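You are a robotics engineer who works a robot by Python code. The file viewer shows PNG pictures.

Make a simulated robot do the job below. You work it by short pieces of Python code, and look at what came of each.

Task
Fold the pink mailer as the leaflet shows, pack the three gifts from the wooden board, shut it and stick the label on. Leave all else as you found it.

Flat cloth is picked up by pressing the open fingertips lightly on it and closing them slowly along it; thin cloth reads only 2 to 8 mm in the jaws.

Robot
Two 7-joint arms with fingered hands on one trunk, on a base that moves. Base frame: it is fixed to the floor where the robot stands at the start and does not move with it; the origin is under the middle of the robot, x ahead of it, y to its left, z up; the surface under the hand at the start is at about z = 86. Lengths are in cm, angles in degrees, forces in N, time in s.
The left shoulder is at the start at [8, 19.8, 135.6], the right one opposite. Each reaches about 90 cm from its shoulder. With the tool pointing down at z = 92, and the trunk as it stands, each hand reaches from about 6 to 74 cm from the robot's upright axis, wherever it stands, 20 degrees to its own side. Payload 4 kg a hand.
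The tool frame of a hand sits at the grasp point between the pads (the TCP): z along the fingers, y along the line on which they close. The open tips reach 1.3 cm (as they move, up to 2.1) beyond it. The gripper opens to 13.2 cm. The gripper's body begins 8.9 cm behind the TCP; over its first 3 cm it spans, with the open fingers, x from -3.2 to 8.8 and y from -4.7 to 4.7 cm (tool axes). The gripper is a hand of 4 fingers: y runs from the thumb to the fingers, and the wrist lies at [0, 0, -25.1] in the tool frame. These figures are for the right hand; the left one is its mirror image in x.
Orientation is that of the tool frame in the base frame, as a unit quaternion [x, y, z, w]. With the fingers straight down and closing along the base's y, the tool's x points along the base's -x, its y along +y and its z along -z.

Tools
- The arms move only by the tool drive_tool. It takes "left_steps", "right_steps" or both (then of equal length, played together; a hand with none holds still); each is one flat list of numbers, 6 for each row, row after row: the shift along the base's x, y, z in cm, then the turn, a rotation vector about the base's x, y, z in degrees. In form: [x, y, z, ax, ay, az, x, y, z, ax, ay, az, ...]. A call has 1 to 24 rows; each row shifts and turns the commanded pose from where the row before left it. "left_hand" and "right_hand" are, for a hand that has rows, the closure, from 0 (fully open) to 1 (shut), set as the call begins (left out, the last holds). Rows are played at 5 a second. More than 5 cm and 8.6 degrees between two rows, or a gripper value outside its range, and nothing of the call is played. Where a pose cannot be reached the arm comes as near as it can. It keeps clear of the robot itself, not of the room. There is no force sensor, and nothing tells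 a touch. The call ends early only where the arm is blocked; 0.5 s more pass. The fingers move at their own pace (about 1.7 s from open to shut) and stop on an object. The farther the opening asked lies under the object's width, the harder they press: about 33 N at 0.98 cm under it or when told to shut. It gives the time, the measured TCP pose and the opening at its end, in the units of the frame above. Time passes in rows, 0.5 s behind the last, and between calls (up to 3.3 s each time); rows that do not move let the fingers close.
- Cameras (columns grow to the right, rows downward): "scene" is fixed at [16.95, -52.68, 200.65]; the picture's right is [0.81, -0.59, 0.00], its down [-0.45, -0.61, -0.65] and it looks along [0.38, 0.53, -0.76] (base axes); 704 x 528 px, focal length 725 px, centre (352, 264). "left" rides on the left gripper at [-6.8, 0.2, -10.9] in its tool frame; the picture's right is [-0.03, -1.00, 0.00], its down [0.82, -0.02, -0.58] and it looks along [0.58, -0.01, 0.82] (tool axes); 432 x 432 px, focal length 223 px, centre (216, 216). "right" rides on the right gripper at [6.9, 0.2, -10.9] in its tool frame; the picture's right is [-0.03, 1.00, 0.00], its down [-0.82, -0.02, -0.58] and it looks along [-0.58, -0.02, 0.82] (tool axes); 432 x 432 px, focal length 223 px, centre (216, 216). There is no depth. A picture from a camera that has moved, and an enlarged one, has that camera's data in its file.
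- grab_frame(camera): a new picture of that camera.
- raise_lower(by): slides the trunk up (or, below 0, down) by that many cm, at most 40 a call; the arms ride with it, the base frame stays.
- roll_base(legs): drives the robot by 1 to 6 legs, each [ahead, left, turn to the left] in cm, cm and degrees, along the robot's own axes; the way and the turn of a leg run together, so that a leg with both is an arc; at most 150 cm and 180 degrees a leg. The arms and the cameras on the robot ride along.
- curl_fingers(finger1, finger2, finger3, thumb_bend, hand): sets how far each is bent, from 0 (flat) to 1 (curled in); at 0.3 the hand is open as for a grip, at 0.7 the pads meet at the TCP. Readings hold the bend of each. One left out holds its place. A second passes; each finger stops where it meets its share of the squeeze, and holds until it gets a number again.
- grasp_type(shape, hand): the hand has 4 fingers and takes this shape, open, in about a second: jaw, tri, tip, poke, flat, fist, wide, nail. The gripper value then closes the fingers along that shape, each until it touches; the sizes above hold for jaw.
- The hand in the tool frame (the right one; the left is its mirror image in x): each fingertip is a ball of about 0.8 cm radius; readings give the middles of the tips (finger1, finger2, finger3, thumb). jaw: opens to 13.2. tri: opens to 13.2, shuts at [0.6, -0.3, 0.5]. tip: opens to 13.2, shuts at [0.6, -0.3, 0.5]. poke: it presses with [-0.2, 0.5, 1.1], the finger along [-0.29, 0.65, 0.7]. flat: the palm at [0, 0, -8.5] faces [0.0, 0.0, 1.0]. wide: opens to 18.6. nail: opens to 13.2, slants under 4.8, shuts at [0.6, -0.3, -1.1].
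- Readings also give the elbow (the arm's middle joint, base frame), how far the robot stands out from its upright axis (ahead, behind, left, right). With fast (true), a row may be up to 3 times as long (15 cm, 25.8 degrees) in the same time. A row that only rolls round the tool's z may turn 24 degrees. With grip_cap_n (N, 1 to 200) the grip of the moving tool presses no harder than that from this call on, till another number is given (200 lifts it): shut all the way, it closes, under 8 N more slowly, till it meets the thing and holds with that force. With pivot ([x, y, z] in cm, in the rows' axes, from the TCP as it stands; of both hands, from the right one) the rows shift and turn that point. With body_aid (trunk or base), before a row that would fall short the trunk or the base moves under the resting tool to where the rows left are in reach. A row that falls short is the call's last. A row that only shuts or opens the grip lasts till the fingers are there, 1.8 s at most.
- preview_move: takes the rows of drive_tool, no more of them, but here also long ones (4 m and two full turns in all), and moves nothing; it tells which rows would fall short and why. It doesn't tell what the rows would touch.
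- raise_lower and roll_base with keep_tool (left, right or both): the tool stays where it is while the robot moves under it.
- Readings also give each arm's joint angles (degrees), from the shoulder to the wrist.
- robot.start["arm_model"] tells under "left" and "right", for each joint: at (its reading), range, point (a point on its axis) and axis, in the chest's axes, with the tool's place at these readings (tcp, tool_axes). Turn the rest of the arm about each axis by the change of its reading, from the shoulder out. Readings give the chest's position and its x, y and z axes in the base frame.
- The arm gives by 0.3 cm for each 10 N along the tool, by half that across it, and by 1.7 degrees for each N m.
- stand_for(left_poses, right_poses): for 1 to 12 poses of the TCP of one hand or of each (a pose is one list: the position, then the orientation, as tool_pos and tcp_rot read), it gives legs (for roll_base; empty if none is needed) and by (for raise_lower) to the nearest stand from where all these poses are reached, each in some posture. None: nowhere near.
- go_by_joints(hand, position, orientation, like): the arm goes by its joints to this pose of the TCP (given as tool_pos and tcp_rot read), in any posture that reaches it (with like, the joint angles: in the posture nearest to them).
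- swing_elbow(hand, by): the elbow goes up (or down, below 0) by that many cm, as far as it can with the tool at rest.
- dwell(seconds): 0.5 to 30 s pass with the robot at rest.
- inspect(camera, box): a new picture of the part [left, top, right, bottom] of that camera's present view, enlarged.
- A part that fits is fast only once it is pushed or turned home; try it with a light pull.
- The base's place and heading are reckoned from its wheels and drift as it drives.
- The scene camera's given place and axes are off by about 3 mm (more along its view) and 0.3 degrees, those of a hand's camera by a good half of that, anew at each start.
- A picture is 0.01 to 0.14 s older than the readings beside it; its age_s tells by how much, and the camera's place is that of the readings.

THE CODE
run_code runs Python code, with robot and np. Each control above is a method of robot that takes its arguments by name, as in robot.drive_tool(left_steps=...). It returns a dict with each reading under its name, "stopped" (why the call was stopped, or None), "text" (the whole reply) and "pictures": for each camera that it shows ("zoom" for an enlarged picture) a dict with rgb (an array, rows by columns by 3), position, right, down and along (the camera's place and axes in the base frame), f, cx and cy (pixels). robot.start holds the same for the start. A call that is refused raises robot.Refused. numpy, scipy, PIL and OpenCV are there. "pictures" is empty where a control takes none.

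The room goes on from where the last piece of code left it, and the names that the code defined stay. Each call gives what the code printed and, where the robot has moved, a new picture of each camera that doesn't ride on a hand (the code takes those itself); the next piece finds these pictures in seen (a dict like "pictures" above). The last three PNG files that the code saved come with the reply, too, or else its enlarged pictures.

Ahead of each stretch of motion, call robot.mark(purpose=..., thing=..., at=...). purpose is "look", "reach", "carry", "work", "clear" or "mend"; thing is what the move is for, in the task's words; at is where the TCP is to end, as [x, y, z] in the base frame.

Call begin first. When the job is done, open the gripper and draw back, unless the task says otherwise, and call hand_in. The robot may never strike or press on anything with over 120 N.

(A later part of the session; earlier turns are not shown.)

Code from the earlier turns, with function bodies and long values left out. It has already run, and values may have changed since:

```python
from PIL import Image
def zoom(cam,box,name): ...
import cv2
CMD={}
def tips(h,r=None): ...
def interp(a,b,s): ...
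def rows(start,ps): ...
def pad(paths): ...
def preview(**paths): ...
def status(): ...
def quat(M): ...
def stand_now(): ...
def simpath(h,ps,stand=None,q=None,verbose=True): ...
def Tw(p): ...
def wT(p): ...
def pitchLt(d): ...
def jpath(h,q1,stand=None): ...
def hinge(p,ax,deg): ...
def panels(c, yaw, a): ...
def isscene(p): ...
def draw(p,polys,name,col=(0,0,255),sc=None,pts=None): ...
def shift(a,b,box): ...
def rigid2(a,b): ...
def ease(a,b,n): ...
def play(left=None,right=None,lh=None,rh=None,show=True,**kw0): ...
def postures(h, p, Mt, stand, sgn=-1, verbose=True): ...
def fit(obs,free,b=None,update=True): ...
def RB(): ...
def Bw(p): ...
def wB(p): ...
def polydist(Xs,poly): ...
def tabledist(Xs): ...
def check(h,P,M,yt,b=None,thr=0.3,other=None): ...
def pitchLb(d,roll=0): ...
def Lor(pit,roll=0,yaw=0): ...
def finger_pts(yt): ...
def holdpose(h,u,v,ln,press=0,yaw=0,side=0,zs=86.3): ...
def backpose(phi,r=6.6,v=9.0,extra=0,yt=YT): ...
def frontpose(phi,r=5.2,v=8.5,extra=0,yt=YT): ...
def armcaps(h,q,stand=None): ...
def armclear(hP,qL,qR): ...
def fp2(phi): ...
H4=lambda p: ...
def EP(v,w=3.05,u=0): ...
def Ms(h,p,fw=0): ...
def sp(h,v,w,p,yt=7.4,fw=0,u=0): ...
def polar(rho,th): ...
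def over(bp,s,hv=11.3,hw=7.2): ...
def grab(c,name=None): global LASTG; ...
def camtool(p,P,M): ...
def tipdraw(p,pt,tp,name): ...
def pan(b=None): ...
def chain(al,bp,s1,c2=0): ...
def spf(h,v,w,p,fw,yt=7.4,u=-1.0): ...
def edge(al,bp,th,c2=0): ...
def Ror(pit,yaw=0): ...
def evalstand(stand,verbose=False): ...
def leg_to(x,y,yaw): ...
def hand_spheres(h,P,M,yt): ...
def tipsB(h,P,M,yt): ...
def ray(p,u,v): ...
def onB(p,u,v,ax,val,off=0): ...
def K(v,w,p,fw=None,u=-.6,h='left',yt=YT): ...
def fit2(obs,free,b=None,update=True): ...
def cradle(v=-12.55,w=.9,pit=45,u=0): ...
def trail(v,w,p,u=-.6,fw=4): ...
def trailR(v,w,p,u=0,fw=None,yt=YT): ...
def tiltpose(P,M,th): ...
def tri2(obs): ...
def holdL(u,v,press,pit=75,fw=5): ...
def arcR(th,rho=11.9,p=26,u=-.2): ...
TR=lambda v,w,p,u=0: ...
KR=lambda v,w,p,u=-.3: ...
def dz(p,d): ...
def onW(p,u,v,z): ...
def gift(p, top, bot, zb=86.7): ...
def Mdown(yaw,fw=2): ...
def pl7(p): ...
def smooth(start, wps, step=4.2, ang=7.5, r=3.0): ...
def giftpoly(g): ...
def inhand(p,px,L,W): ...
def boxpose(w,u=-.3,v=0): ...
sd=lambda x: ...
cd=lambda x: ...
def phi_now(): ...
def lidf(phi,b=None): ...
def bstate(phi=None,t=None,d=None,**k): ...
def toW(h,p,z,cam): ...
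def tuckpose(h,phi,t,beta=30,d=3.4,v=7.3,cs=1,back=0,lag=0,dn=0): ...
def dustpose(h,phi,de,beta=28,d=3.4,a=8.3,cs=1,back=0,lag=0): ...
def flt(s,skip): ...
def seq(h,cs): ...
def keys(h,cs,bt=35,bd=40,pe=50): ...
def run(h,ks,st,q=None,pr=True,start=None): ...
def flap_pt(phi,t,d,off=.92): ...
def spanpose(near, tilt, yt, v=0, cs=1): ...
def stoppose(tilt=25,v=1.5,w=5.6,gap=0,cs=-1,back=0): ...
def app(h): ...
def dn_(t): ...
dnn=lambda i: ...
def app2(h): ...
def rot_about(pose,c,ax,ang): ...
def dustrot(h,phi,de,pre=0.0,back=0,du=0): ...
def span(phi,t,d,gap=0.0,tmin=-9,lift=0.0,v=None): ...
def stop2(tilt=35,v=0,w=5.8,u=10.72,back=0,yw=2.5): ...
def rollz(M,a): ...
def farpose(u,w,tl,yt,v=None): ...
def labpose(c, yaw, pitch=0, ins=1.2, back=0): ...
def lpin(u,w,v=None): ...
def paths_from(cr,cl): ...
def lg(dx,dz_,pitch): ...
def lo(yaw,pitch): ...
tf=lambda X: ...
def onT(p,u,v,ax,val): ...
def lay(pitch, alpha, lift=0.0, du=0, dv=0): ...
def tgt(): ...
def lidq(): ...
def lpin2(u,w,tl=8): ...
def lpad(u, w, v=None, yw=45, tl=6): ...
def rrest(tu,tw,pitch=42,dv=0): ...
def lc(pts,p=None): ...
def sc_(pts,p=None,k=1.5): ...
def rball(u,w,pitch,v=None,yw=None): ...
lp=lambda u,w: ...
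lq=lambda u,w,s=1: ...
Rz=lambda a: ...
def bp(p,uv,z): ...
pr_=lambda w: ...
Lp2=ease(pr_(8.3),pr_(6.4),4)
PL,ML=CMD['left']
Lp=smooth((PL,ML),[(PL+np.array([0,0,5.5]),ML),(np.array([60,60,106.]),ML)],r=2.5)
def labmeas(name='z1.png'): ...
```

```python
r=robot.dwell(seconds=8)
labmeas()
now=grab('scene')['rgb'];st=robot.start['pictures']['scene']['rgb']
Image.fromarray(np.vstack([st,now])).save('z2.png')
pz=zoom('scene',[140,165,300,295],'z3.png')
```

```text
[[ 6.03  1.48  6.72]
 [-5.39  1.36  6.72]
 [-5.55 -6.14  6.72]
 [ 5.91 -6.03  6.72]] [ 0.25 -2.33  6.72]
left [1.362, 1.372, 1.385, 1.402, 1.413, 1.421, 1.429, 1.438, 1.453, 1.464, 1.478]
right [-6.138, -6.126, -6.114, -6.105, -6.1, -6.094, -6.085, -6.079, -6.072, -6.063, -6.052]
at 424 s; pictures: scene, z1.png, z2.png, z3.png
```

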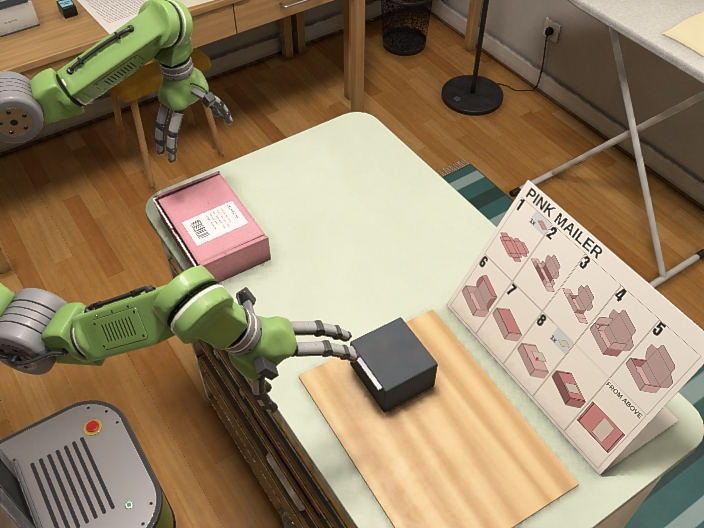

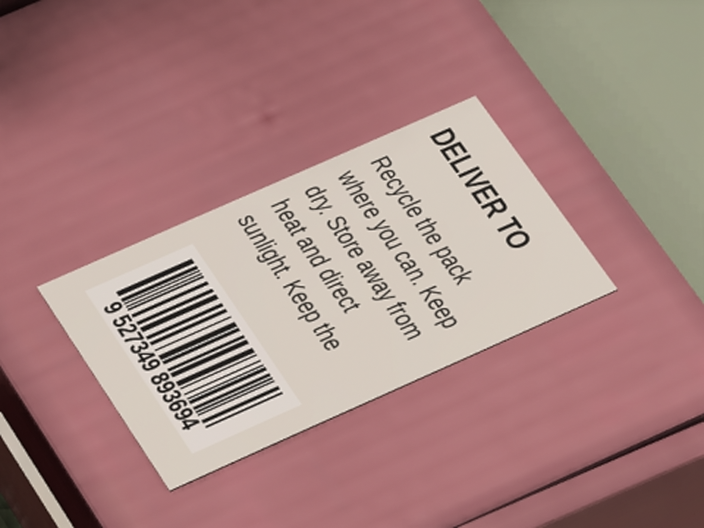

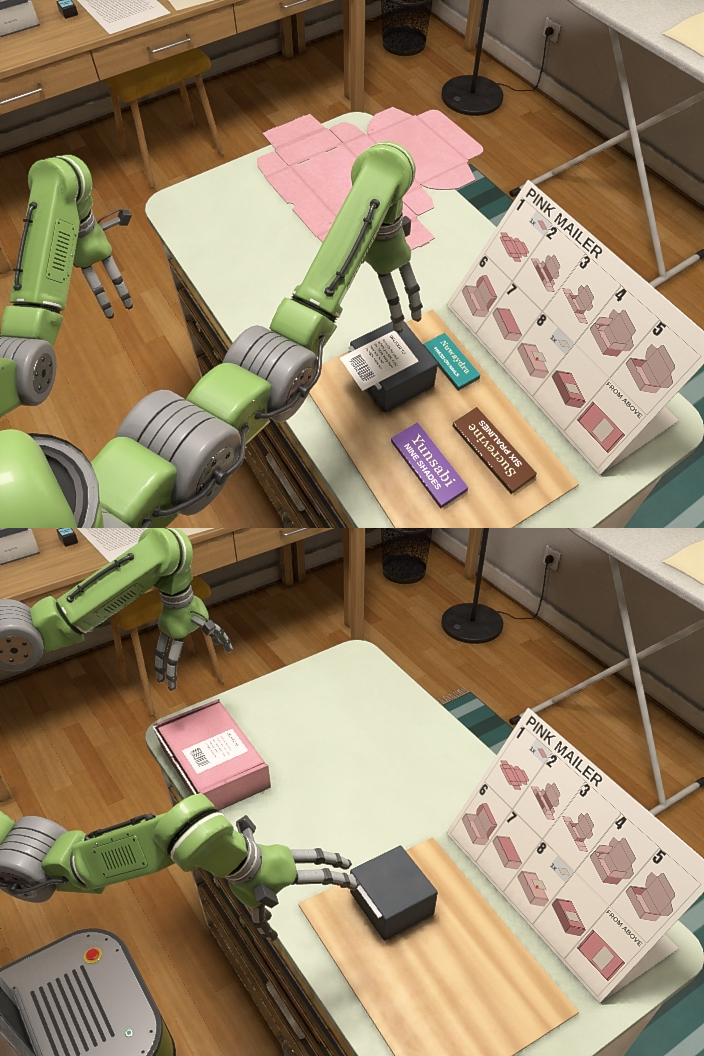

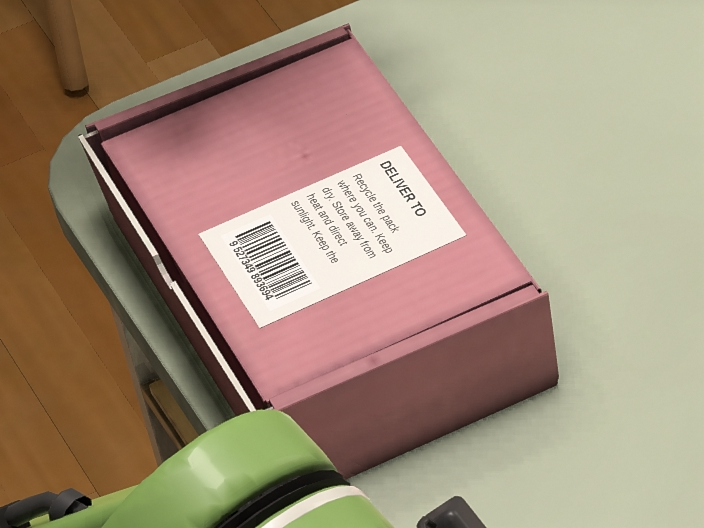

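Request:
hand_in()

```text
Handed in.
```

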